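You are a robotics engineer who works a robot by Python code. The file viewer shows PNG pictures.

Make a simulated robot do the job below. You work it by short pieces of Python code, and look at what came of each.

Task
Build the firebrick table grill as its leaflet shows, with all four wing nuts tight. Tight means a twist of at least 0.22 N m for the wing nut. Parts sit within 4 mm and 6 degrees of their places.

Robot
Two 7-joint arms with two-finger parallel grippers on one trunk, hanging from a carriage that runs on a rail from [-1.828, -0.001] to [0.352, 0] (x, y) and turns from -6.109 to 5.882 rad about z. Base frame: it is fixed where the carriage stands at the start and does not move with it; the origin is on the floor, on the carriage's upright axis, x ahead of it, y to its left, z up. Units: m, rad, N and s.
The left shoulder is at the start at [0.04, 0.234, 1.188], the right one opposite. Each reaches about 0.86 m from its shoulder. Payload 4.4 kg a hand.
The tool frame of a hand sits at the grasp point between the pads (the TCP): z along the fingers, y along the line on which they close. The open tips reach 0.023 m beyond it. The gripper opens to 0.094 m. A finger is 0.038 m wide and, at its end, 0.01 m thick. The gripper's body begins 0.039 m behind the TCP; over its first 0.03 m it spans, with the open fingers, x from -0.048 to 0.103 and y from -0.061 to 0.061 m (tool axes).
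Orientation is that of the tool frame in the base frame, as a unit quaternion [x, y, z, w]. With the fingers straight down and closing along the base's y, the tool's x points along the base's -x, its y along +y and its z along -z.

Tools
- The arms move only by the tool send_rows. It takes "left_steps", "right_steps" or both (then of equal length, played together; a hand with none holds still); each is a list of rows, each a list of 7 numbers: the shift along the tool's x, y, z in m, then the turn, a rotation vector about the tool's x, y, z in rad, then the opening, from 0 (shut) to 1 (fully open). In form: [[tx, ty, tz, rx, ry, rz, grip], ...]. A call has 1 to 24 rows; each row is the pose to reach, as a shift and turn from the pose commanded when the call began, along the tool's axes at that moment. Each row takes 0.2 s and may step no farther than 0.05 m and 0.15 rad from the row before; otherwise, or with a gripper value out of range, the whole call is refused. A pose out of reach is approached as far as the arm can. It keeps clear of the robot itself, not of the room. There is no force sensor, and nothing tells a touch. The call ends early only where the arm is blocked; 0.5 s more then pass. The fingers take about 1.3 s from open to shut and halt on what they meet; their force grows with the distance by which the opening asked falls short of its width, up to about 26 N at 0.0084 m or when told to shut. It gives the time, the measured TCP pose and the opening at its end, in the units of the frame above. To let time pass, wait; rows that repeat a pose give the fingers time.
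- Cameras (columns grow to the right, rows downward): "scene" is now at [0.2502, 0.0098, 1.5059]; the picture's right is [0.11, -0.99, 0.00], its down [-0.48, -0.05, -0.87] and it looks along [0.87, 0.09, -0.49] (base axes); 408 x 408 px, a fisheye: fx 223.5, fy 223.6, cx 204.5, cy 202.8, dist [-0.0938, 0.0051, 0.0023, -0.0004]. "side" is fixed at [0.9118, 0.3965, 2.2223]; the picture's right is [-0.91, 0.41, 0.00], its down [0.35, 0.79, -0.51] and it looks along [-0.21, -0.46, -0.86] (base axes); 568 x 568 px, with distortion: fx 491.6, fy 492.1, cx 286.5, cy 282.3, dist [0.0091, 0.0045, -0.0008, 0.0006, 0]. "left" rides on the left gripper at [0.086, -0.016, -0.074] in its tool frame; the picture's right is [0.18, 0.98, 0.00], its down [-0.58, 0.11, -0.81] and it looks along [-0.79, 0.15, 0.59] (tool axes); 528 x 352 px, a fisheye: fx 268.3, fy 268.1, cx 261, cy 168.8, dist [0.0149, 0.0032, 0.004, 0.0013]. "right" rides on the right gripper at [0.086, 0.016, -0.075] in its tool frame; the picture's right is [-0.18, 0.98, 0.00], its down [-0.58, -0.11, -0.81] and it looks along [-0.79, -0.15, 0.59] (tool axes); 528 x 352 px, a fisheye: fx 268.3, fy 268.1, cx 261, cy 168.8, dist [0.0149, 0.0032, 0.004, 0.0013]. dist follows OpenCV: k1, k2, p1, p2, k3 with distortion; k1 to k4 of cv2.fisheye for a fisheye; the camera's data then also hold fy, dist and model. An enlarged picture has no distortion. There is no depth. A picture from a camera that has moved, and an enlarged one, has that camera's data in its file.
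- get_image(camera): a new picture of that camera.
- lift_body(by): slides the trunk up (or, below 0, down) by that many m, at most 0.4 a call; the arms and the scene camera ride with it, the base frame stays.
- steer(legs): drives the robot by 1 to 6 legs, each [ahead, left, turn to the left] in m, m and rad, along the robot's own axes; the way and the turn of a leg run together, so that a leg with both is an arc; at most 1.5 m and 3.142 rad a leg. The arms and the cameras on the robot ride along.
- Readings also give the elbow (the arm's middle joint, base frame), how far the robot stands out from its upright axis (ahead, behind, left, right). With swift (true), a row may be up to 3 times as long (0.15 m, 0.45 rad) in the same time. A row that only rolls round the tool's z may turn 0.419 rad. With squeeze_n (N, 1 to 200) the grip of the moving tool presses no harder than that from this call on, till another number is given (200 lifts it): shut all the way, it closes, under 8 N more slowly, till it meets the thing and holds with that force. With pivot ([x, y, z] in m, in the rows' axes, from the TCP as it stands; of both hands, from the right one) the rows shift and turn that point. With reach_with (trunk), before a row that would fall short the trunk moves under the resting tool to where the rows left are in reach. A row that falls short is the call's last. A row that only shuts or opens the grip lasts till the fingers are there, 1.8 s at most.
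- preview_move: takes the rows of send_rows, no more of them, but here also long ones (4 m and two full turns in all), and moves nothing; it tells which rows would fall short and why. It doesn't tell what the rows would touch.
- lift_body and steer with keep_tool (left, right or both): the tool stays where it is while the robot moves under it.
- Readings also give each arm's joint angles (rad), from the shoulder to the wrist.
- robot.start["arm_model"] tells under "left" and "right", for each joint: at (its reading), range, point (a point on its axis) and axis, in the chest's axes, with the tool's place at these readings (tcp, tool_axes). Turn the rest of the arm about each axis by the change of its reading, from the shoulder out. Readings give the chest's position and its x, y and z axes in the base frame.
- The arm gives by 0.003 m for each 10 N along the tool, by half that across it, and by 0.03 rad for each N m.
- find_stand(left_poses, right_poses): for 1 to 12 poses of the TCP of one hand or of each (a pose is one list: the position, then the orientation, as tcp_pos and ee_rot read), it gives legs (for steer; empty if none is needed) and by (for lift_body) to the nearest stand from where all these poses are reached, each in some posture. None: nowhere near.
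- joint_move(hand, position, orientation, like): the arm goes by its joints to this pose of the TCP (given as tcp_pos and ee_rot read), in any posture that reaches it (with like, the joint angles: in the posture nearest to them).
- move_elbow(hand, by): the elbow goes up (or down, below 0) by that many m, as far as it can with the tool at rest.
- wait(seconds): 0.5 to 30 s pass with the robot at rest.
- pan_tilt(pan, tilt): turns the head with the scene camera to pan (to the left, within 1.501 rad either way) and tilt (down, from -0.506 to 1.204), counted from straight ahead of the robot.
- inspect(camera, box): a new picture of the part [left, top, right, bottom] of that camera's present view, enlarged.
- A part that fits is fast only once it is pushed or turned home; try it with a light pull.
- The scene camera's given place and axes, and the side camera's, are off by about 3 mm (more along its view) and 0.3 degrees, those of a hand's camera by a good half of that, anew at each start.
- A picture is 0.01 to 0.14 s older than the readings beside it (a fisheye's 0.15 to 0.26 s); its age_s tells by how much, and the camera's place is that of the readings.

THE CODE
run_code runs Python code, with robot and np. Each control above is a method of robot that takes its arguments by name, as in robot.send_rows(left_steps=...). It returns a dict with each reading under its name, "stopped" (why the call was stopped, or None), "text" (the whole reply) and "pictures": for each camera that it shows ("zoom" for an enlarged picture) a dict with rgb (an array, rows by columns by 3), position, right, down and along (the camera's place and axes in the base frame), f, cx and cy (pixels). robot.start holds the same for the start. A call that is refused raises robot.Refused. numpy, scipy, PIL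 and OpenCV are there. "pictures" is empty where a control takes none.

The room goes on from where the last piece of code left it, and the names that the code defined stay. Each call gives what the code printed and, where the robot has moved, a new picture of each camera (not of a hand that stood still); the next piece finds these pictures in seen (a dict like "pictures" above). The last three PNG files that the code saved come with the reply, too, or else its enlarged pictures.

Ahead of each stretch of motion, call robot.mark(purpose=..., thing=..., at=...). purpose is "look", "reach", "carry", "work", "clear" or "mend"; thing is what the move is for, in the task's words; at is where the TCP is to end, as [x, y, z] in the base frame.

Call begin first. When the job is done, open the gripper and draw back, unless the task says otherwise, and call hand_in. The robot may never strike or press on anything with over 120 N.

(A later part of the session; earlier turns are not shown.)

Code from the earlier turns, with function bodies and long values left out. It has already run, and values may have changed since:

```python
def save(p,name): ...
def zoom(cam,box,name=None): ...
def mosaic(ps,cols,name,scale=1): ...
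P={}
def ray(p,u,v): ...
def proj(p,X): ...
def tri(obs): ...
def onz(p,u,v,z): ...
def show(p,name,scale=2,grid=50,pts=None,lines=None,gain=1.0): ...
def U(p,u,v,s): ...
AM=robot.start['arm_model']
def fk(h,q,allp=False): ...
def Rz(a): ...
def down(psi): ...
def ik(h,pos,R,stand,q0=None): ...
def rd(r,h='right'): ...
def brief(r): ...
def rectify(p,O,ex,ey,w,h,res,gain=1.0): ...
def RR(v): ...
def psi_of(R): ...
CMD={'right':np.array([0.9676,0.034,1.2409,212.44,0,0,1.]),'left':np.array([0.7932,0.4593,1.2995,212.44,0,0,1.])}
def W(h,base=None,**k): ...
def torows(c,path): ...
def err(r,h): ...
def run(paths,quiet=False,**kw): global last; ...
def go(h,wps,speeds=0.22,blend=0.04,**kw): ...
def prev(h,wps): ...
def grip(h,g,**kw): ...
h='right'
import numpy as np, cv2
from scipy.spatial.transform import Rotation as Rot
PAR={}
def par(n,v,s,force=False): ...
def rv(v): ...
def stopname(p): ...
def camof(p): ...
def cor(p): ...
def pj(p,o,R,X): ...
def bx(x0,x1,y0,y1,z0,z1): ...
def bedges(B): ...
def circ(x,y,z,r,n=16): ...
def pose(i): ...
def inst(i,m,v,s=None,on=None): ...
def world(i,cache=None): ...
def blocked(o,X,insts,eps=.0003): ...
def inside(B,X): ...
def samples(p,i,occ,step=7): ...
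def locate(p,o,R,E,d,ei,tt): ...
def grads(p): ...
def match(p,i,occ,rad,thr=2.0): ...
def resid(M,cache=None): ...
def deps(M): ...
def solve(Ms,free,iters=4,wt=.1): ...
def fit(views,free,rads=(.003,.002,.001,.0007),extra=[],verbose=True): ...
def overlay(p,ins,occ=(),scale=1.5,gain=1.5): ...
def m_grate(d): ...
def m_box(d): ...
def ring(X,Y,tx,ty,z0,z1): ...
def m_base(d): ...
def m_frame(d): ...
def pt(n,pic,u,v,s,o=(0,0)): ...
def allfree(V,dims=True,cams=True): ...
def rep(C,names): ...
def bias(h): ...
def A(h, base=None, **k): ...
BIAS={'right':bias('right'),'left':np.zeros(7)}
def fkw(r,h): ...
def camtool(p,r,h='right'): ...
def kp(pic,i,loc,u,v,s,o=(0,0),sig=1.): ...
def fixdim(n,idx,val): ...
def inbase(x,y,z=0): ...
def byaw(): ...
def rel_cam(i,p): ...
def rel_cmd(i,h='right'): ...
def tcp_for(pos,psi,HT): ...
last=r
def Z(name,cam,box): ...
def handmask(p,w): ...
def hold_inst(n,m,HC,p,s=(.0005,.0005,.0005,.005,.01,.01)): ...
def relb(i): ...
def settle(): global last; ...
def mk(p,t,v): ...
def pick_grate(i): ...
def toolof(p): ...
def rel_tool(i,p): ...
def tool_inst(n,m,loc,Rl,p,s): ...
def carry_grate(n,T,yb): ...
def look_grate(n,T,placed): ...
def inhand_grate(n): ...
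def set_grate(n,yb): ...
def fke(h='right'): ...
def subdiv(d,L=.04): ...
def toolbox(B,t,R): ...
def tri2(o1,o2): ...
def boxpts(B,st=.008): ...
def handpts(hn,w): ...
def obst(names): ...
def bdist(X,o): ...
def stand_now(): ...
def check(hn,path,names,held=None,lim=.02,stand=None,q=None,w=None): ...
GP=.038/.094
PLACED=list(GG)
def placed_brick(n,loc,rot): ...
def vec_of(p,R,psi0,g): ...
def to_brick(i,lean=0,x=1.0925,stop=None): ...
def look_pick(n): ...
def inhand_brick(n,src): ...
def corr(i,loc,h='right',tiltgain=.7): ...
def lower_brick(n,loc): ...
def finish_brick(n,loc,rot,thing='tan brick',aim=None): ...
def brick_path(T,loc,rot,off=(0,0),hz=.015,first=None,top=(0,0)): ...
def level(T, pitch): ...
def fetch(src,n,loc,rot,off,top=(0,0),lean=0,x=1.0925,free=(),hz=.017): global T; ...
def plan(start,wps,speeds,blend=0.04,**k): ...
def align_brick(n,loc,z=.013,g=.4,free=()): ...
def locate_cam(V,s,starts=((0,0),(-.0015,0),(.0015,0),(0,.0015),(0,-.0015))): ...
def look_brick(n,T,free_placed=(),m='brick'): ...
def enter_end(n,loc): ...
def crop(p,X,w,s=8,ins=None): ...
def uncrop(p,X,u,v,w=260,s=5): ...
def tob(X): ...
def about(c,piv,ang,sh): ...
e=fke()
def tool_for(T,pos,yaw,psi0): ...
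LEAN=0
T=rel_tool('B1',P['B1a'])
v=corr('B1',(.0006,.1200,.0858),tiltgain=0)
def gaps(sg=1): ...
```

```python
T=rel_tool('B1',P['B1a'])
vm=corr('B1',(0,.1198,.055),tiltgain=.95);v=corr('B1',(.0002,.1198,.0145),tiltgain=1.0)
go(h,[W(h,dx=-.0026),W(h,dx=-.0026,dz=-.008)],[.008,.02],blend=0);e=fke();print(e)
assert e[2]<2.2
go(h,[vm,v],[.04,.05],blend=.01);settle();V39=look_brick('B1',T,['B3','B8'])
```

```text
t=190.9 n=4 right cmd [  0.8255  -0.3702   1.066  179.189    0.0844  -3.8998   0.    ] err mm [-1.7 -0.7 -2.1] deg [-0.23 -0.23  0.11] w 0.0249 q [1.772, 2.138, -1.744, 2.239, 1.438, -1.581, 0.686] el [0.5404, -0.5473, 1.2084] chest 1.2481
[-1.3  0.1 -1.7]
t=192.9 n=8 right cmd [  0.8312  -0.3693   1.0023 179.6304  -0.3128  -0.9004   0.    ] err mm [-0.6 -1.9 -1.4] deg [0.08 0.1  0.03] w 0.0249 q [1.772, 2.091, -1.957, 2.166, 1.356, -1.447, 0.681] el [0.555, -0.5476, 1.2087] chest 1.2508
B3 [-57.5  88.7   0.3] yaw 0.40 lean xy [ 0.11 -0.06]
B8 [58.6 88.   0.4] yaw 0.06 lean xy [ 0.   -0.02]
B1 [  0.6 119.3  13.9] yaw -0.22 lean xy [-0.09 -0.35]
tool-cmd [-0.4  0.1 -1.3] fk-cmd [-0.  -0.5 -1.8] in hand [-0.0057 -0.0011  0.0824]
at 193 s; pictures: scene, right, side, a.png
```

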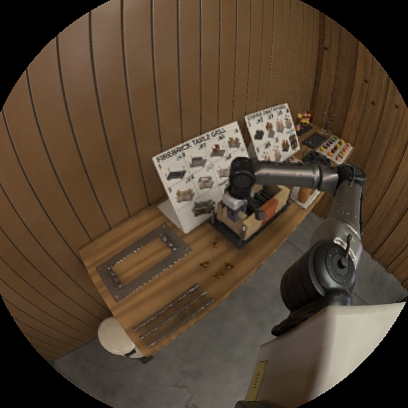

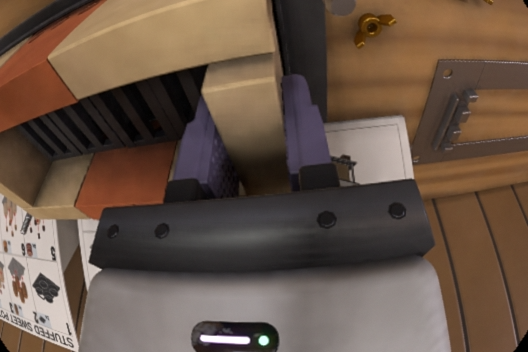

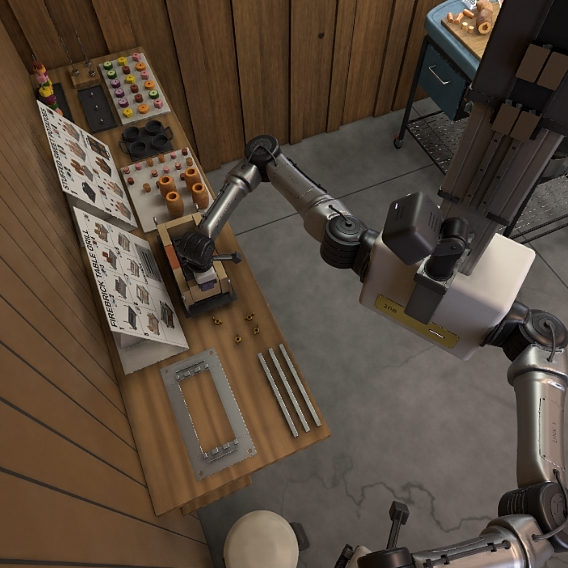

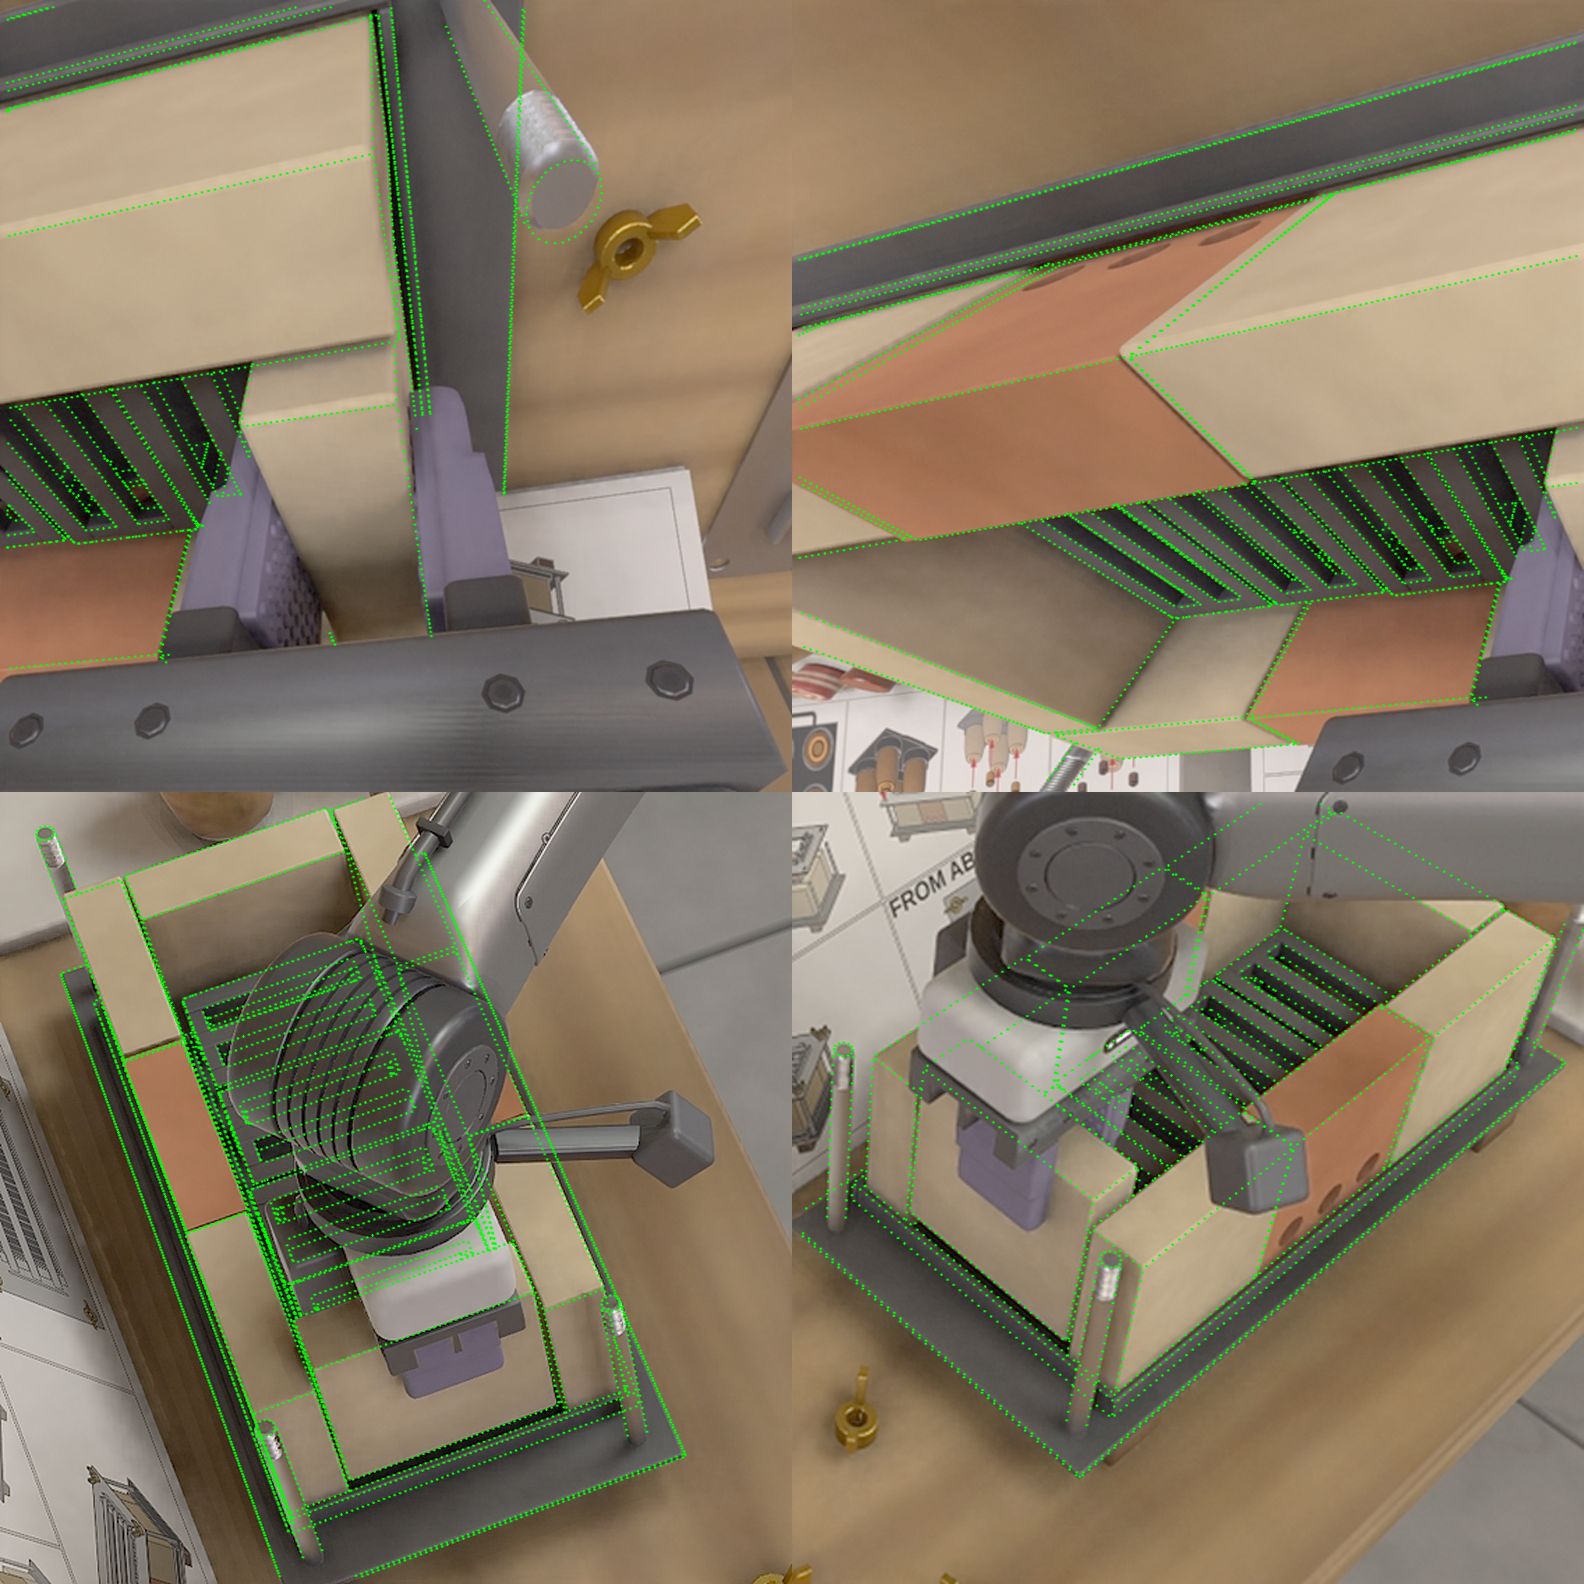

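```python
import inspect as _I
print(CMD, BIAS)
print(fke())
print(T)
print(list(PAR.keys()))
```

```text
{'right': array([  0.8312,  -0.3693,   1.0023, 179.6304,  -0.3128,  -0.9004,   0.    ]), 'left': array([  0.7932,   0.4593,   1.2995, 212.44  ,   0.    ,   0.    ,   1.    ])} {'right': array([ 0.  ,  0.  ,  0.  , -0.3 , -0.16,  0.  ,  0.  ]), 'left': array([0., 0., 0., 0., 0., 0., 0.])}
[-0.  -0.5 -1.8]
(array([-0.0055, -0.0012,  0.0829]), array([[-0.9998, -0.0094, -0.0167],
       [-0.0093,  0.9999, -0.0061],
       [ 0.0168, -0.0059, -0.9998]]))
['cam_side', 'cam_scene', 'cam_right', 'cam_left', 'x_holeFL', 'x_holeFR', 'x_holeNR', 'x_cornNR', 'x_cornFR', 'x_cornFL', 'x_b1 top near L', 'x_b1 top near R', 'x_b1 top far L', 'x_b1 top far R', 'x_b1 bot near L', 'x_b8 top near L', 'x_b8 top near R', 'x_b8 top far L', 'x_b8 top far R', 'x_b8 bot near L', 'x_g1 top near L', 'x_g1 top near R', 'x_g1 top far L', 'x_g1 top far R', 'x_g1 bot near L', 'x_g4 top near L', 'x_g4 top near R', 'x_g4 top far L', 'x_g4 top far R', 'x_bar1 L near', 'x_bar1 R near', 'x_bar3 L near', 'x_bar3 R near', 'x_nut1', 'x_nut2', 'x_studFL top', 'x_studNL top', 'x_base NL', 'x_base FL', 'x_nut3', 'x_nut4', 'x_holeNL', 'x_cornNL', 'x_inner FL', 'x_inner FR', 'x_inner NR', 'x_base FR', 'x_outer FR', 'st_scene_0.2502_0.0098_1.5059', 'st_right_0.8047_-0.2174_1.0933', 'st_scene_0.5411_0.0316_1.5423', 'st_scene_0.5411_0.0316_1.5428', 'ztab', 'd_grate', 'd_brick', 'd_bar', 'd_base', 'd_frame', 'p_g1', 'p_g2', 'p_g3', 'p_g4', 'p_b1', 'p_b2', 'p_b3', 'p_b4', 'p_b5', 'p_b6', 'p_b7', 'p_b8', 'p_r1', 'p_r2', 'p_r3', 'p_frame', 'p_base', 'p_H1', 'st_right_0.8083_-0.2226_0.9961', 'st_right_0.8142_-0.6546_1.0390', 'p_H1b', 'st_scene_0.5411_0.0317_1.5450', 'p_G1', 'p_H2', 'st_right_0.8036_-0.1416_0.9957', 'st_scene_0.5411_0.0316_1.5420',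 'st_right_0.8163_-0.5971_1.0305', 'p_G2', 'st_right_0.8073_-0.0629_0.9964', 'p_H3', 'st_right_0.8153_-0.5475_1.0339', 'p_G3', 'st_right_0.8042_0.0122_0.9931', 'p_H4', 'st_right_0.8180_-0.4971_1.0304', 'p_G4', 'st_scene_0.5411_0.0316_1.5441', 'st_right_0.8177_-0.4998_1.0193', 'st_scene_0.5413_0.0316_1.5442', 'st_right_1.0051_-0.0494_1.0852', 'st_scene_0.5411_0.0316_1.5442', 'st_right_1.0055_-0.0480_1.0371', 'p_B5', 'st_right_0.8755_-0.5818_1.0746', 'st_scene_0.5410_0.0317_1.5409', 'st_right_0.8743_-0.5815_1.0658', 'st_right_0.9949_-0.1456_1.0579', 'st_right_0.9931_-0.1464_1.0236', 'p_B7', 'st_right_0.7602_-0.5923_1.0623', 'st_scene_0.5410_0.0317_1.5396', 'st_right_0.7589_-0.5934_1.0489', 'st_right_1.0043_-0.0965_1.0392', 'p_B6', 'st_right_0.8732_-0.6746_1.0795', 'st_scene_0.5410_0.0317_1.5438', 'st_right_0.8723_-0.6709_1.0659', 'st_scene_0.5410_0.0317_1.5400', 'st_right_0.9996_-0.1553_1.0607', 'st_right_0.9965_-0.1643_1.0205', 'p_B8', 'st_scene_0.5410_0.0316_1.5410', 'st_right_0.8756_-0.4992_1.0660', 'st_scene_0.5410_0.0317_1.5436', 'st_right_0.8769_-0.5028_1.0501', 'st_scene_0.5411_0.0318_1.5436', 'st_right_1.0038_0.0004_1.0370', 'p_B4', 'st_right_0.7570_-0.6735_1.0758', 'st_scene_0.5410_0.0317_1.5427', 'st_right_0.7589_-0.6723_1.0734', 'st_scene_0.5413_0.0315_1.5429', 'st_right_0.7578_-0.6728_1.0776', 'st_right_0.7597_-0.6707_1.0746', 'st_right_0.7581_-0.6690_1.0646', 'st_right_1.0051_0.0485_1.0408', 'p_B3', 'st_right_0.7580_-0.4918_1.0821', 'st_scene_0.5410_0.0317_1.5417', 'st_right_0.7598_-0.4935_1.0778', 'st_right_0.7597_-0.4920_1.0719', 'st_right_0.7601_-0.4923_1.0674', 'st_scene_0.5410_0.0317_1.5418', 'st_right_1.0043_0.0987_1.0397', 'p_B2', 'st_right_0.7379_-0.5915_1.1583', 'st_scene_0.5410_0.0318_1.5421', 'st_right_0.7377_-0.5912_1.1482', 'st_scene_0.5412_0.0312_1.5421',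 'st_right_0.7387_-0.5891_1.1562', 'st_scene_0.5410_0.0317_1.5421', 'st_right_0.7376_-0.5906_1.1540', 'st_scene_0.5410_0.0317_1.5410', 'st_right_0.7352_-0.5920_1.1504', 'st_scene_0.5412_0.0314_1.5411', 'st_right_0.7361_-0.5913_1.1518', 'st_scene_0.5411_0.0317_1.5411', 'st_right_0.7286_-0.5903_1.1447', 'st_right_0.7386_-0.5917_1.0779', 'st_scene_0.5410_0.0317_1.5447', 'st_right_0.7402_-0.5925_1.0667', 'st_scene_0.5412_0.0317_1.5448', 'st_right_1.0047_0.1468_1.0371', 'p_B1', 'st_right_0.7333_-0.3513_1.1493', 'st_scene_0.5410_0.0317_1.5414', 'st_right_0.7351_-0.3511_1.1416', 'st_right_0.7426_-0.3529_1.0736', 'st_scene_0.5409_0.0317_1.5434']
at 193 s; pictures: none, as the robot has not moved
```

```python
v1=W(h,dz=-.005);v2=W(h,v1,dy=.0011,dz=-.0003);v3=W(h,v2,dz=-.0045)
mk('carry','tan end brick',W(h,v3,dz=-.0045))
go(h,[v1,v2,v3],.015,blend=.001)
settle();print(fke())
V=look_brick('B1',T)
```

```text
t=194.5 n=4 right cmd [  0.8312  -0.3682   0.9925 179.6304  -0.3128  -0.9004   0.    ] err mm [-1.4  1.1 -1.2] deg [-0.15 -0.13 -0.2 ] w 0.0249 q [1.766, 2.08, -1.984, 2.164, 1.337, -1.417, 0.698] el [0.5572, -0.5472, 1.205] chest 1.2508
[ 0.8  0.7 -0.6]
B1 [  0.6 121.3   4.1] yaw -0.15 lean xy [-0.04 -0.03]
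tool-cmd [-0.6  1.5 -0.7] fk-cmd [ 0.8  0.7 -0.6] in hand [-0.0057 -0.0012  0.0829]
at 195 s; pictures: scene, right, side, a.png
```

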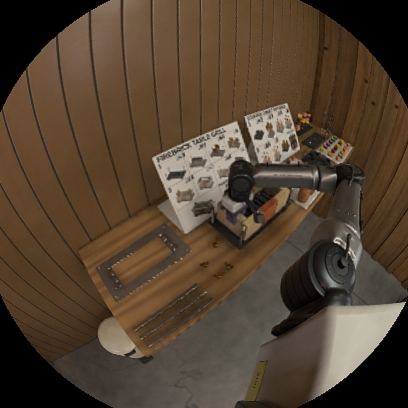

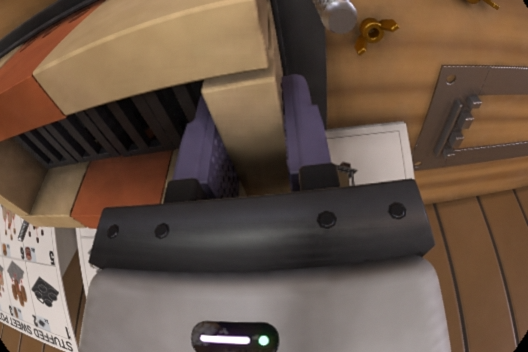

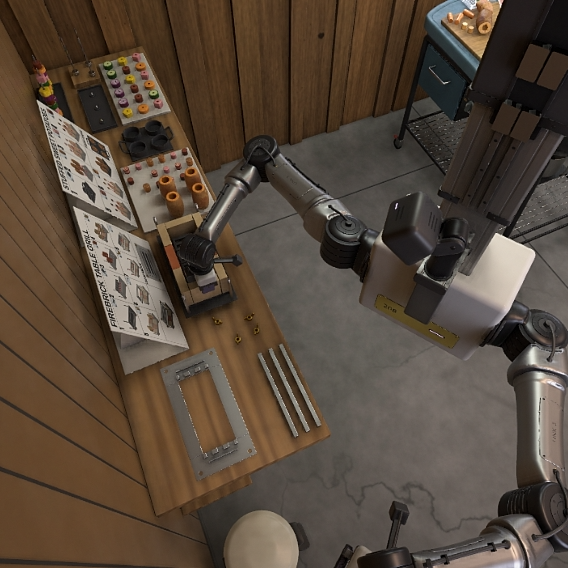

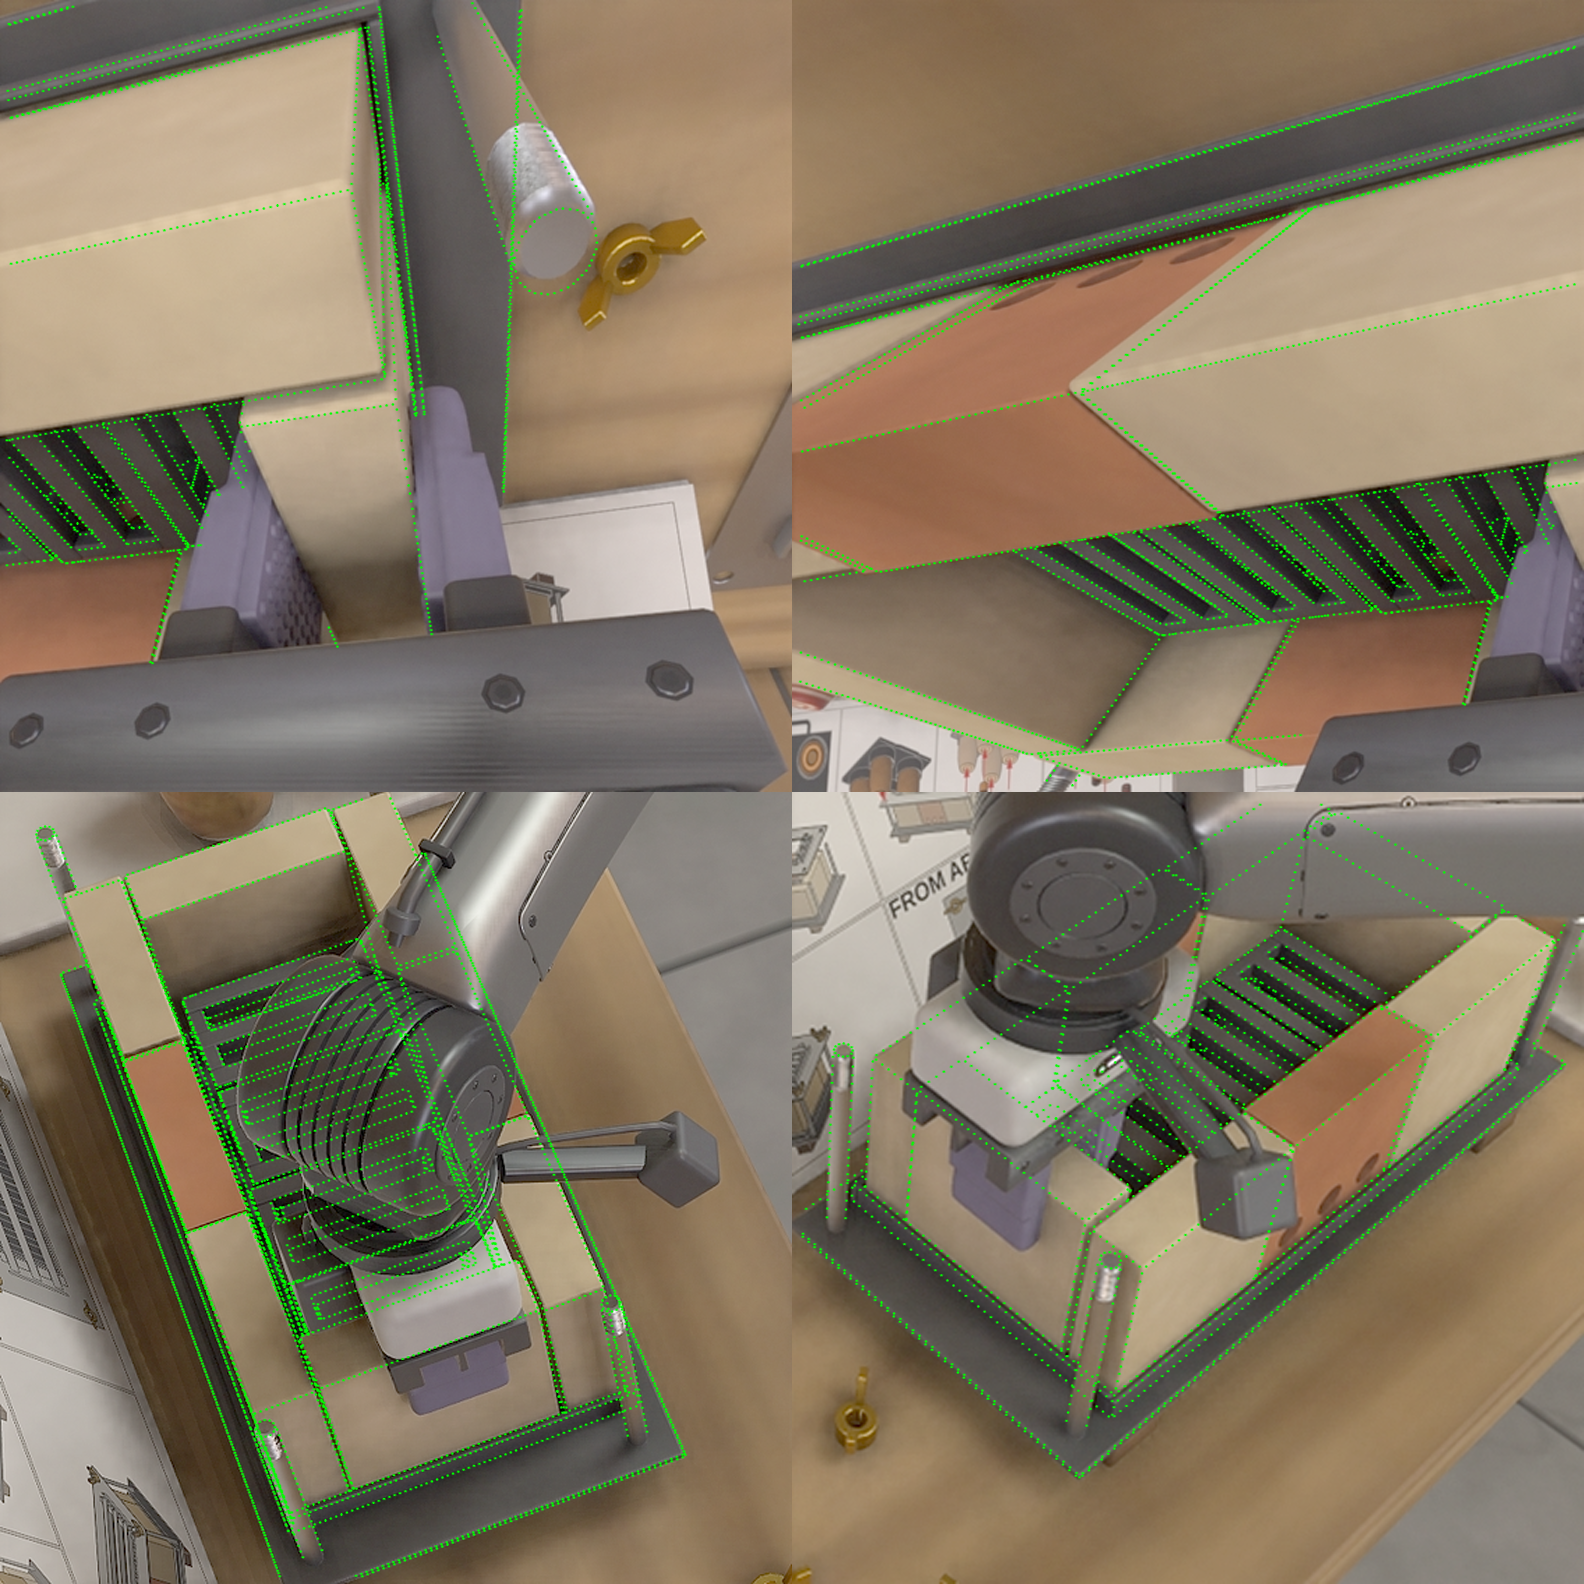

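```python
v=W(h,dz=-.0046,dy=-.0006)
mk('carry','tan end brick',v)
go(h,[v],.015)
mk('clear','tan end brick',W(h,z=1.07));grip(h,GP);placed_brick('B1',(.0005,.1208),0)
settle();print(fke())
Z('lf','side',[60,190,200,380]);Z('lf2','scene',[145,115,260,240])
Z('bs','side',[148,212,252,316])
mosaic([show(P['lf'],None,1),show(P['lf2'],None,1)],2,'a.png',scale=2)
```

```text
t=195.6 n=2 right cmd [  0.8312  -0.3688   0.9879 179.6304  -0.3128  -0.9004   0.    ] err mm [-0.1  1.1  1.1] deg [ 0.2   0.21 -0.09] w 0.0249 q [1.763, 2.079, -1.993, 2.157, 1.342, -1.407, 0.691] el [0.5609, -0.5458, 1.2076] chest 1.251
t=196.4 n=1 right cmd [  0.8312  -0.3688   0.9879 179.6304  -0.3128  -0.9004   0.4043] err mm [ 0.1 -0.8 -1.3] deg [-0.15 -0.02 -0.2 ] w 0.0379 q [1.761, 2.08, -1.998, 2.157, 1.332, -1.4, 0.693] el [0.5609, -0.5458, 1.2076] chest 1.2508
[ 0.7 -0.3 -1.5]
at 197 s; pictures: scene, right, side
```

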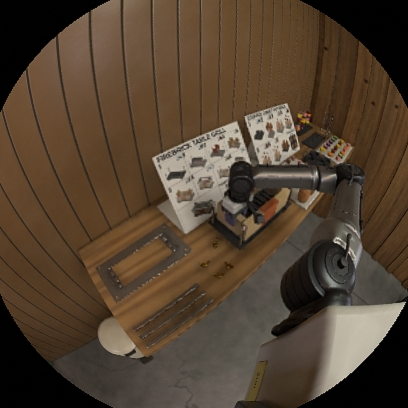

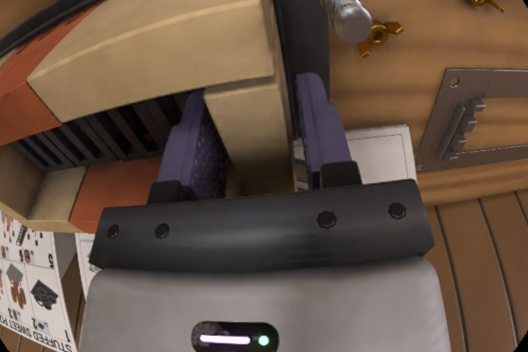

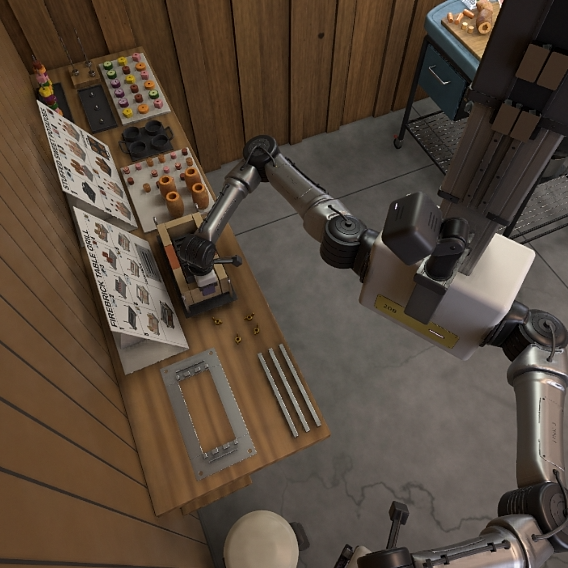

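```python
print(P['lf']['rgb'].shape,P['lf2']['rgb'].shape)
Z('lfa','scene',[150,120,205,185]);Z('lfb','scene',[185,118,250,183]);Z('lfc','scene',[160,170,225,235])
Z('fr','side',[150,340,290,480])
print([P[k]['rgb'].shape for k in ['lfa','lfb','lfc','fr']])
mosaic([show(P[k],None,792/P[k]['rgb'].shape[0]) for k in ['lfa','lfb','lfc','fr']],2,'a.png')
print(list(P.keys()))
```

```text
(568, 568, 3) (408, 408, 3)
[(408, 408, 3), (408, 408, 3), (408, 408, 3), (568, 568, 3)]
['sc1', 'sd1', 'sc2', 'sd2', 'sd3', 'leafA', 'leafB', 'leafC', 'fing', 'fing2', 'sc3', 'h1a', 'h1b', 'h1c', 'h1d', 'sc4', 'sd4', 'sd5', 'sd6', 'sd7', 'sd8', 'sc5', 'sc6', 'h2a', 'sd9', 'h2b', 'h2c', 'h3a', 'h3b', 'h3c', 'sd10', 'sc7', 'hl', 'h4a', 'h4b', 'sd11', 'sc8', 'G2a', 'G2b', 'G2c', 'G2s', 'H3a', 'G3a', 'G3b', 'G3c', 'G3s', 'H4a', 'G4a', 'G4b', 'G4c', 'G4s', 'G4sc', 'G4d', 'G4e', 'G4f', 'G4t', 'G4sd', 'bx1', 'bx2', 'wl', 'wl2', 'k1a', 'k1b', 'k1c', 'k1s', 'k1c2', 'B5h', 'B5a', 'B5b', 'B5c', 'B5d', 'B5s', 'B5e', 'k2a', 'k2b', 'k2c', 'k2s', 'k2e', 'B7h', 'B7a', 'B7b', 'B7c', 'B7d', 'B7s', 'B7e', 'B6h', 'B6a', 'B6b', 'B6c', 'B6d', 'B6s', 'B6e', 'k3a', 'k3b', 'k3c', 'k3s', 'k3e', 'B8h', 'k3f', 'B8a', 'B8b', 'B8c', 'B8d', 'B8s', 'B8e', 'B4h', 'B4a', 'B4b', 'B4c', 'B4d', 'B4s', 'B4e', 'B3h', 'B3a', 'B3b', 'B3c', 'B3d', 'B3s', 'B3e', 'z1', 'z2', 'B2h', 'B2a', 'B2b', 'B2c', 'B2d', 'B2s', 'B2e', 'z3', 'B1h', 'B1a', 'B1b', 'B1c', 'B1d', 'B1s', 'B1e', 'lf', 'lf2', 'bs', 'lfa', 'lfb', 'lfc', 'fr']
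at 197 s; pictures: a.png
```

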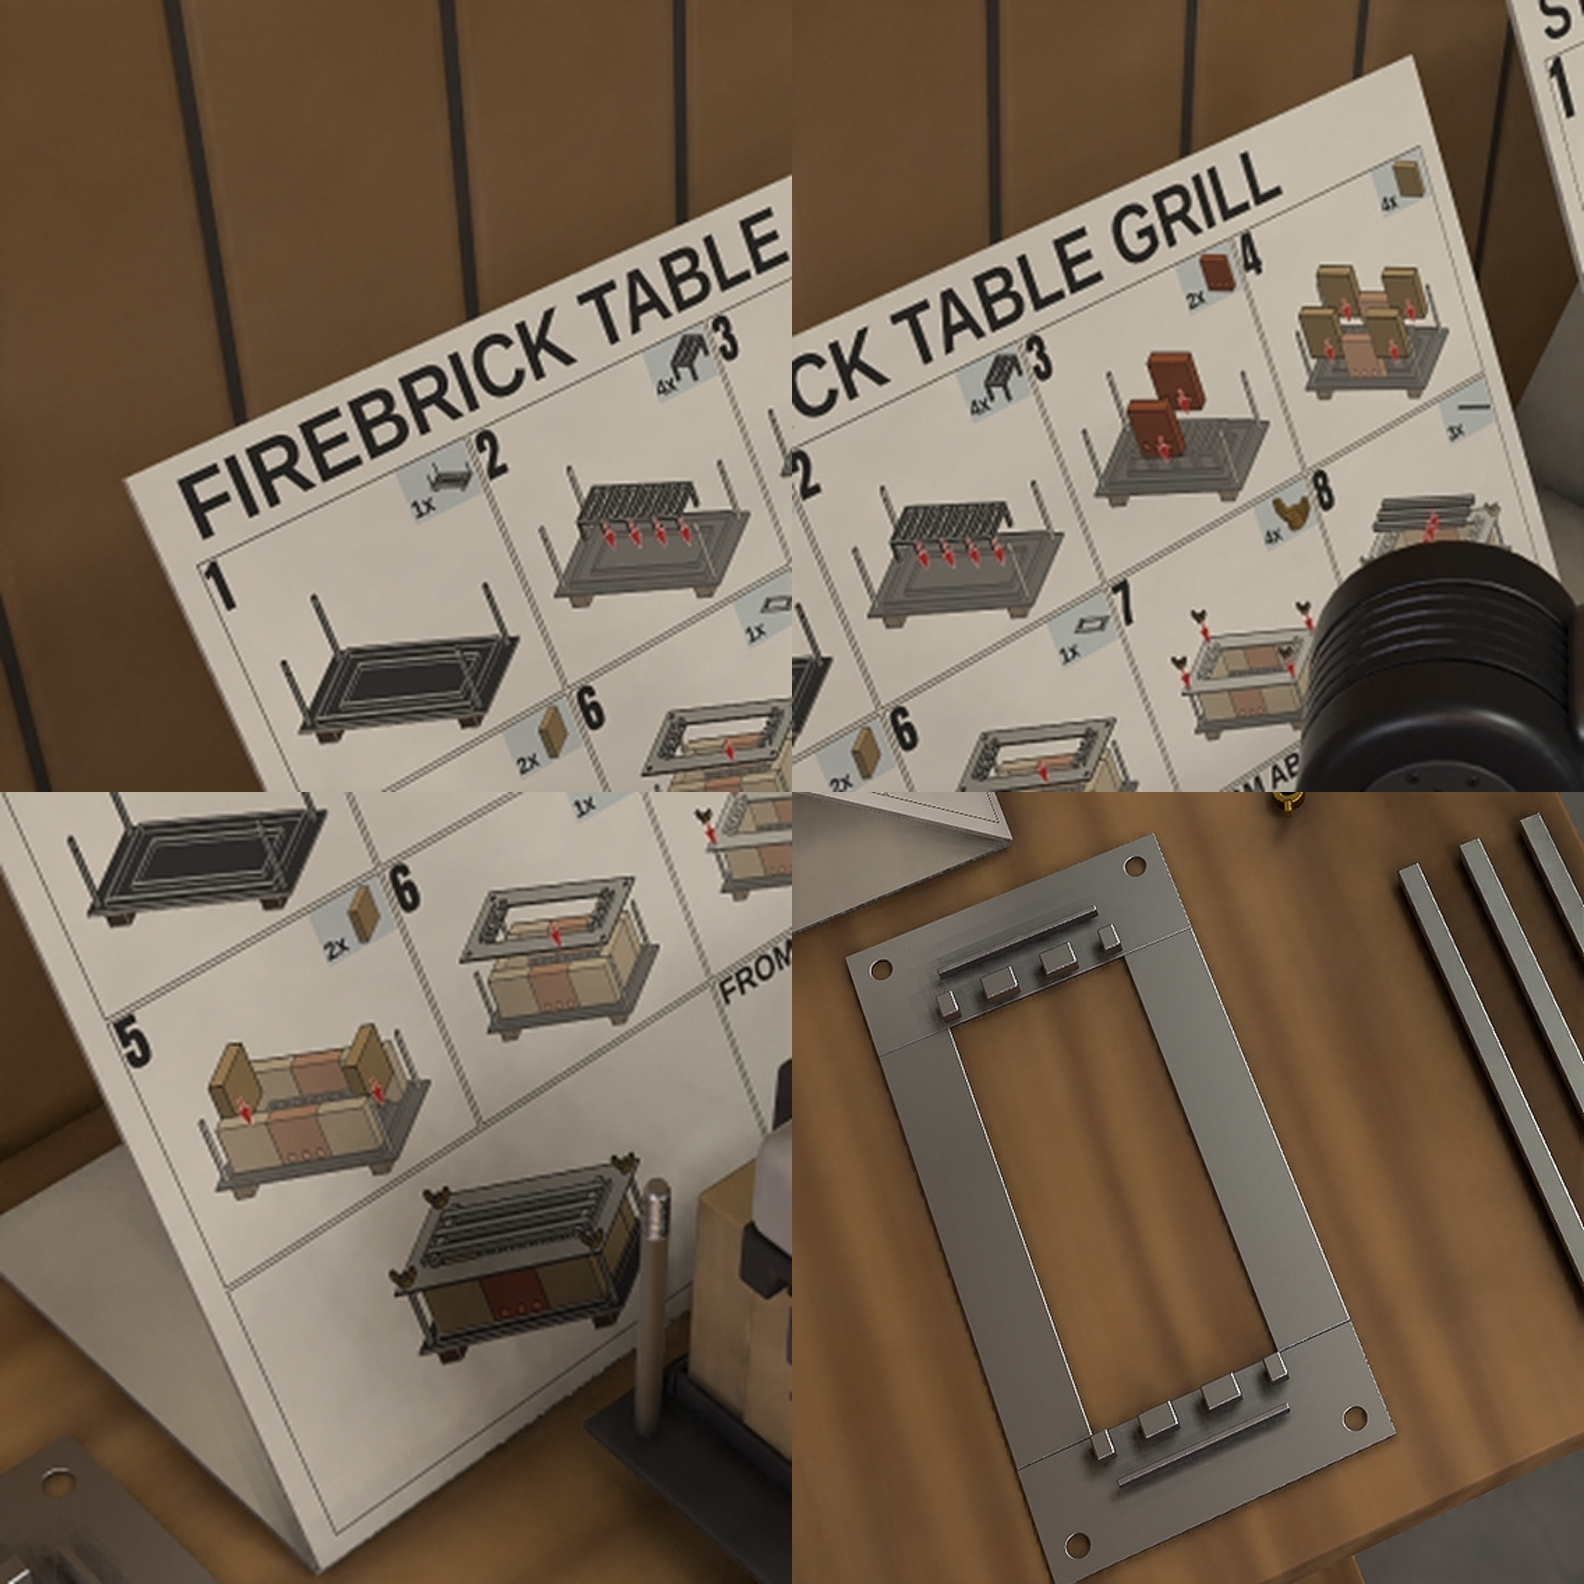

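```python
print(last['text'])
for hh in ['left','right']:
    print(hh,np.round(AM[hh]['range'],2).tolist(),AM[hh]['at']);print(np.round(AM[hh]['point'],3))
print(stand_now(),PAR['d_frame'],PAR['p_frame'],PAR['p_base'])
```

```text
clock: 196.9
left_tcp_pos: [0.7927, 0.4602, 1.3]
left_ee_rot: [-0.279, 0.96, 0.0, 0.001]
left_width: 0.094
left_joint angles: [1.744, 0.351, -1.215, 1.119, 1.538, -2.014, 0.789]
left_elbow: [0.4992, 0.496, 1.3222]
right_tcp_pos: [0.8313, -0.3695, 0.9866]
right_ee_rot: [0.005, 1.0, -0.004, 0.008]
right_width: 0.0379
right_joint angles: [1.761, 2.08, -1.998, 2.157, 1.33, -1.4, 0.693]
right_elbow: [0.5609, -0.5458, 1.2076]
trunk travel left (down, up): [-0.387, 0.383]
robot x, y, heading: [0.3458, 0.0005, 0.566]
stands out: [0.68, 0.181, 0.418, 0.65]
chest position: [0.348, 0.0003, 1.2508]
chest axes: [[0.8442, 0.536, 0.0], [-0.536, 0.8442, 0.0], [0.0, 0.0, 1.0]]
head pan, tilt: [-1.3, 0.801]
left [[-1.15, 2.97], [-0.4, 2.57], [-2.57, 2.57], [0.03, 2.51], [-2.86, 2.86], [-2.01, 2.01], [-3.0, 3.0]] [1.7544, 0.35116, -1.22836, 1.11335, 1.55107, -2.00992, 0.78802]
[[0.04  0.161 0.   ]
 [0.04  0.234 0.   ]
 [0.144 0.273 0.019]
 [0.394 0.336 0.076]
 [0.483 0.291 0.12 ]
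 [0.624 0.149 0.214]
 [0.624 0.149 0.159]]
right [[-1.15, 2.97], [-0.4, 2.57], [-2.57, 2.57], [0.03, 2.51], [-2.86, 2.86], [-2.01, 2.01], [-3.0, 3.0]] [1.57725, 0.83008, -1.13656, 1.61809, 1.59715, -2.0101, 0.7936]
[[ 0.04  -0.161  0.   ]
 [ 0.04  -0.234  0.   ]
 [ 0.116 -0.317  0.   ]
 [ 0.314 -0.492  0.015]
 [ 0.402 -0.446  0.06 ]
 [ 0.542 -0.303  0.154]
 [ 0.542 -0.303  0.099]]
(0.348, np.float64(0.5657014686561778), 1.2508) [0.0831 0.1652 0.0008 0.0462 0.1084 0.0682 0.1513 0.0053 0.1105 0.122  0.0116 0.0076 0.0236 0.0386 0.0469 0.1318 0.135  0.042  0.0058] [ 0.9582 -0.0496  0.      0.0008  0.      0.    ] [ 0.835  -0.4898  0.0248 -0.0158  0.      0.    ]
at 197 s; pictures: none, as the robot has not moved
```

```python
for q4 in [.03,.2,.3,.4,.5,.6,.8,1.0]:
    q=np.array(AM['left']['at']);q[3]=q4;pts=fk('left',q,True)[2];print(q4,np.round(np.linalg.norm(pts[5]-pts[1]),4),end=' | ')
print()
GY=.107
def fpose(c,yaw,hn,z):
    s=1 if hn=='left' else -1
    return np.r_[np.array(c[:2])+Rz(yaw)[:2,:2]@[0,s*GY],z]
pk=PAR['p_frame'];pb=PAR['p_base']
Pz={'pick':(pk,pk[3],.9055),'lift':(pk,pk[3],1.06),'over':(pb,pb[3],1.06),'place':(pb,pb[3],1.017)}
for th in [-.3,-.4,-.45,-.5,-.55,-.6]:
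  for cz in [1.15]:
    s=''
    for hn in ['left','right']:
        sh=Rz(th)@[.04,.234 if hn=='left' else -.234,0]+[.352,0,cz]
        s+=hn+' '+' '.join('%.3f'%np.linalg.norm(fpose(c,y,hn,z)+[0,0,.162]-sh) for c,y,z in Pz.values())+'  '
    print(th,cz,s)
```

```text
0.03 0.7008 | 0.2 0.7027 | 0.3 0.7015 | 0.4 0.6985 | 0.5 0.6938 | 0.6 0.6874 | 0.8 0.6694 | 1.0 0.6448 | 
-0.3 1.15 left 0.529 0.527 0.708 0.705  right 0.647 0.646 0.631 0.628  
-0.4 1.15 left 0.506 0.504 0.687 0.684  right 0.670 0.669 0.653 0.649  
-0.45 1.15 left 0.495 0.493 0.676 0.673  right 0.681 0.680 0.664 0.660  
-0.5 1.15 left 0.484 0.482 0.665 0.662  right 0.692 0.691 0.675 0.672  
-0.55 1.15 left 0.473 0.471 0.654 0.651  right 0.702 0.701 0.686 0.683  
-0.6 1.15 left 0.463 0.461 0.643 0.640  right 0.713 0.712 0.698 0.695
at 197 s; pictures: none, as the robot has not moved
```

```python
Z('o1','side',[212,468,312,568]);Z('o2','scene',[88,305,148,365])
mosaic([show(P['o1'],None,792/568),show(P['o2'],None,792/408)],2,'a.png')
print(tri([(P['o1'],284,455),(P['o2'],204,204)]))
TH=-.45;CZ=1.16
st=(.348,TH,CZ)
GW=.0525/.094
for hn,psi in [('left',90),('right',270)]:
    q=np.array(last[hn+'_joint angles'])
    for k,(c,y,z) in Pz.items():
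        v=np.r_[fpose(c,y,hn,z),psi+np.degrees(y),0,0,GW]
        if hn=='left' and k=='pick': q=np.array([1.7,.6,-1.5,1.5,1.5,-1.5,1.5])
        if hn=='right' and k=='pick': q=np.array([1.7,.8,-1.5,.8,1.5,-1.5,-.8])
        print(hn,k,end=' ');q=check(hn,[v],['base','frame']+PLACED,stand=st,q=q,lim=.03)
print(robot.find_stand(left_poses=[[*fpose(c,y,'left',z),*Rot.from_matrix(down(90)).as_quat()] for c,y,z in Pz.values()],right_poses=[[*fpose(c,y,'right',z),*Rot.from_matrix(down(270)).as_quat()] for c,y,z in Pz.values()])['text'])
```

```text
(array([0.9337, 0.3224, 0.4445]), [29.2, 29.2])
left pick ikerr 0.000 q [ 1.48  0.96 -1.7   1.74  1.48 -1.37 -0.32] n 1 ['fing-table 2@0', 'fing-frame 2@0']
left lift ikerr 0.000 q [ 1.72  0.97 -1.6   1.76  1.67 -1.65 -0.33] n 1 []
left over ikerr 0.000 q [ 1.69 -0.24 -1.59  0.72  1.68 -1.63 -0.18] n 1 []
left place ikerr 0.000 q [ 1.62 -0.23 -1.62  0.74  1.65 -1.57 -0.17] n 1 ['fing-B8 10@0', 'fing-B3 9@0', 'fing-B1 3@0']
right pick ikerr 0.000 q [ 1.42 -0.27 -1.6   0.61  1.48 -1.46 -1.13] n 1 ['cam-leaf 23@0', 'fing-table 2@0', 'fing-frame 2@0']
right lift ikerr 0.000 q [ 1.65 -0.25 -1.5   0.66  1.57 -1.67 -1.11] n 1 []
right over ikerr 0.000 q [ 1.64  0.52 -1.51  0.83  1.55 -1.68 -1.69] n 1 []
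right place ikerr 0.000 q [ 1.58  0.54 -1.52  0.86  1.54 -1.62 -1.68] n 1 ['fing-B6 9@0', 'fing-B4 8@0', 'fing-B2 3@0']
legs: None
by: None
at 197 s; pictures: scene, side, a.png
```

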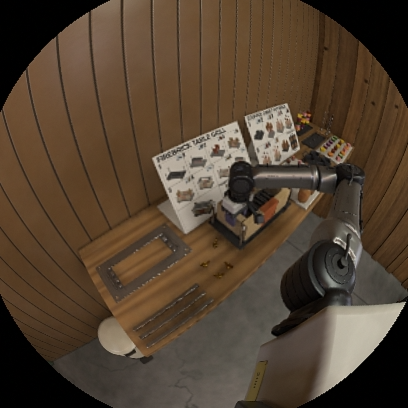

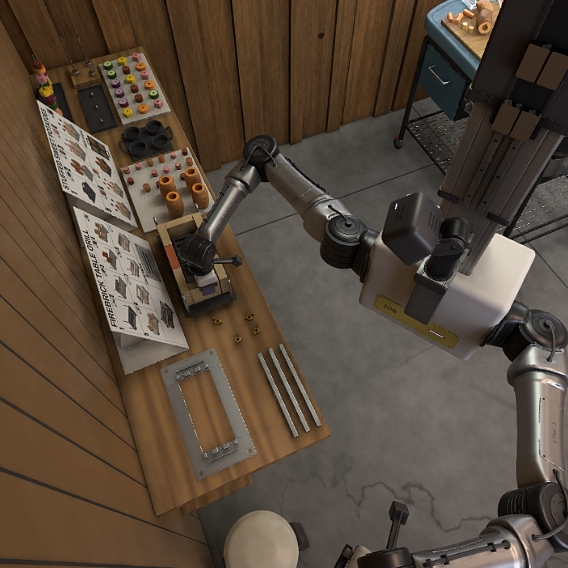

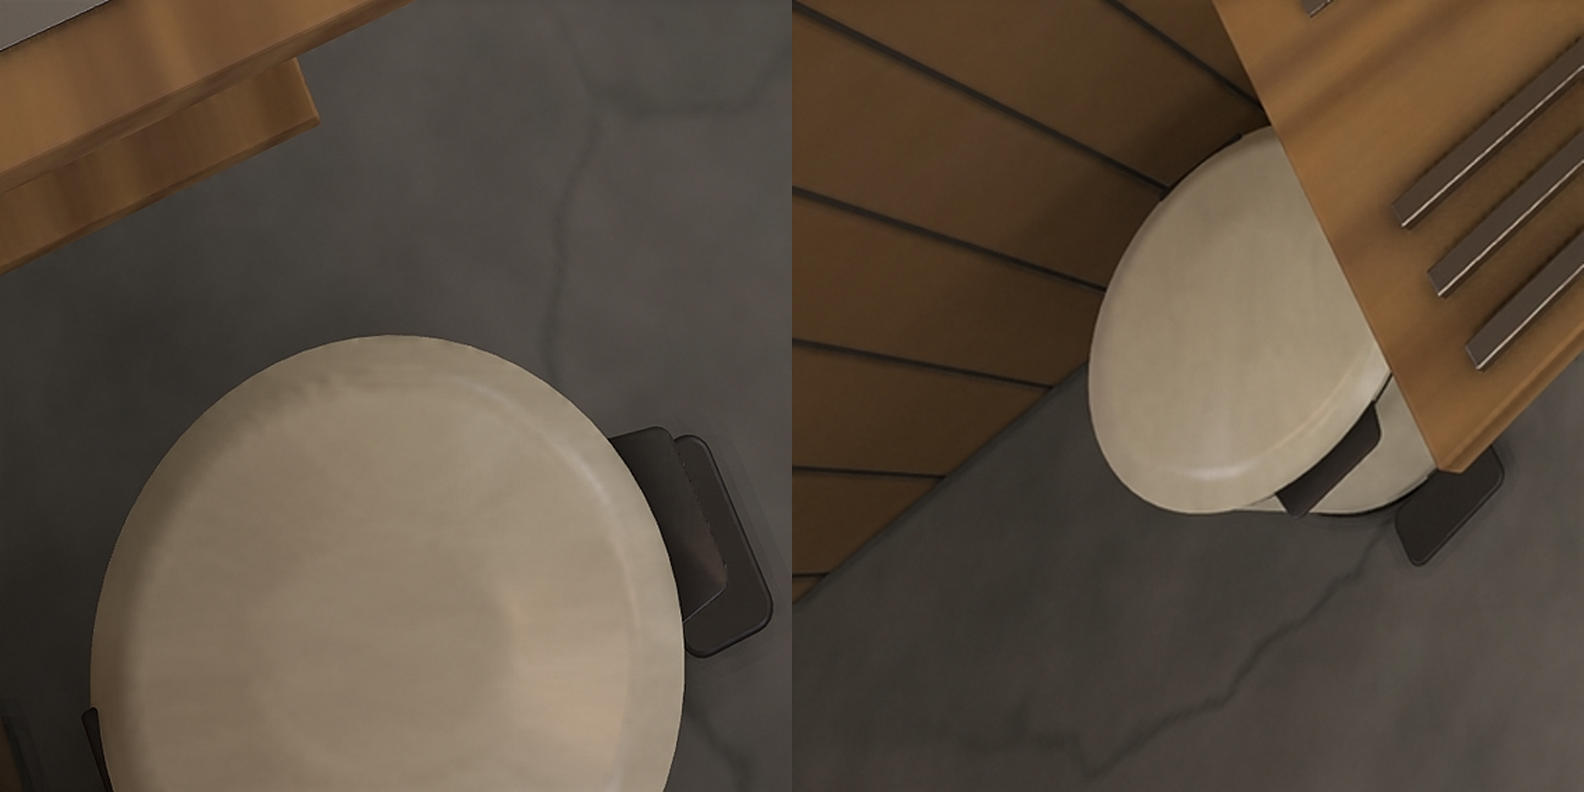

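```python
def fs(keys,hands=('left','right'),psi={'left':90,'right':270}):
    kw={hn+'_poses':[[*map(float,fpose(Pz[k][0],Pz[k][1],hn,Pz[k][2])),*map(float,Rot.from_matrix(down(psi[hn])).as_quat())] for k in keys] for hn in hands}
    r=robot.find_stand(**kw);print(keys,hands,r['text'].replace('\n',' '))
fs(['pick']);fs(['place']);fs(['pick','lift']);fs(['over','place']);fs(['pick','place']);
fs(['pick','lift','over','place'],('left',));fs(['pick','lift','over','place'],('right',))
```

```text
['pick'] ('left', 'right') legs: [[0.0, 0.0, -0.524]] by: -0.2
['place'] ('left', 'right') legs: None by: None
['pick', 'lift'] ('left', 'right') legs: [[0.0, 0.0, -0.524]] by: -0.1
['over', 'place'] ('left', 'right') legs: None by: None
['pick', 'place'] ('left', 'right') legs: None by: None
['pick', 'lift', 'over', 'place'] ('left',) legs: [[0.0, 0.0, -1.571]] by: 0.0
['pick', 'lift', 'over', 'place'] ('right',) legs: [] by: 0.0
at 197 s; pictures: scene, side
```

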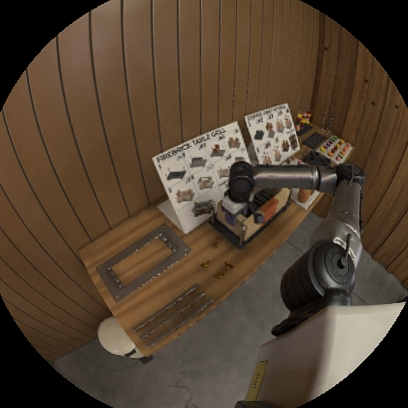

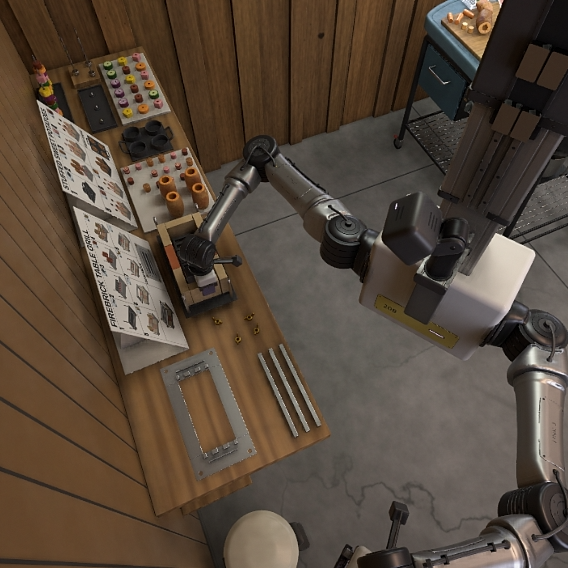

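```python
def emu(v,th,cz,cx=.348):
    s=stand_now();d=s[1]-th;v=v.copy();v[:3]=Rz(d)@(v[:3]-[cx,0,cz])+[s[0],0,s[2]];v[3]+=np.degrees(d);return v
def fv(k,hn,psi=None):
    c,y,z=Pz[k];return np.r_[fpose(c,y,hn,z),(psi or {'left':90,'right':270})[hn]+np.degrees(y),0,0,GW]
for th in [-.4,-.45,-.5,-.55,-.6]:
    L=[emu(fv(k,'left'),th,1.16) for k in ['lift','over','place']]
    print(th,robot.preview_move(left_steps=torows(CMD['left'],L))['text'])
```

```text
-0.4 every row is in reach
-0.45 every row is in reach
-0.5 every row is in reach
-0.55 every row is in reach
-0.6 every row is in reach
at 197 s; pictures: scene, side
```

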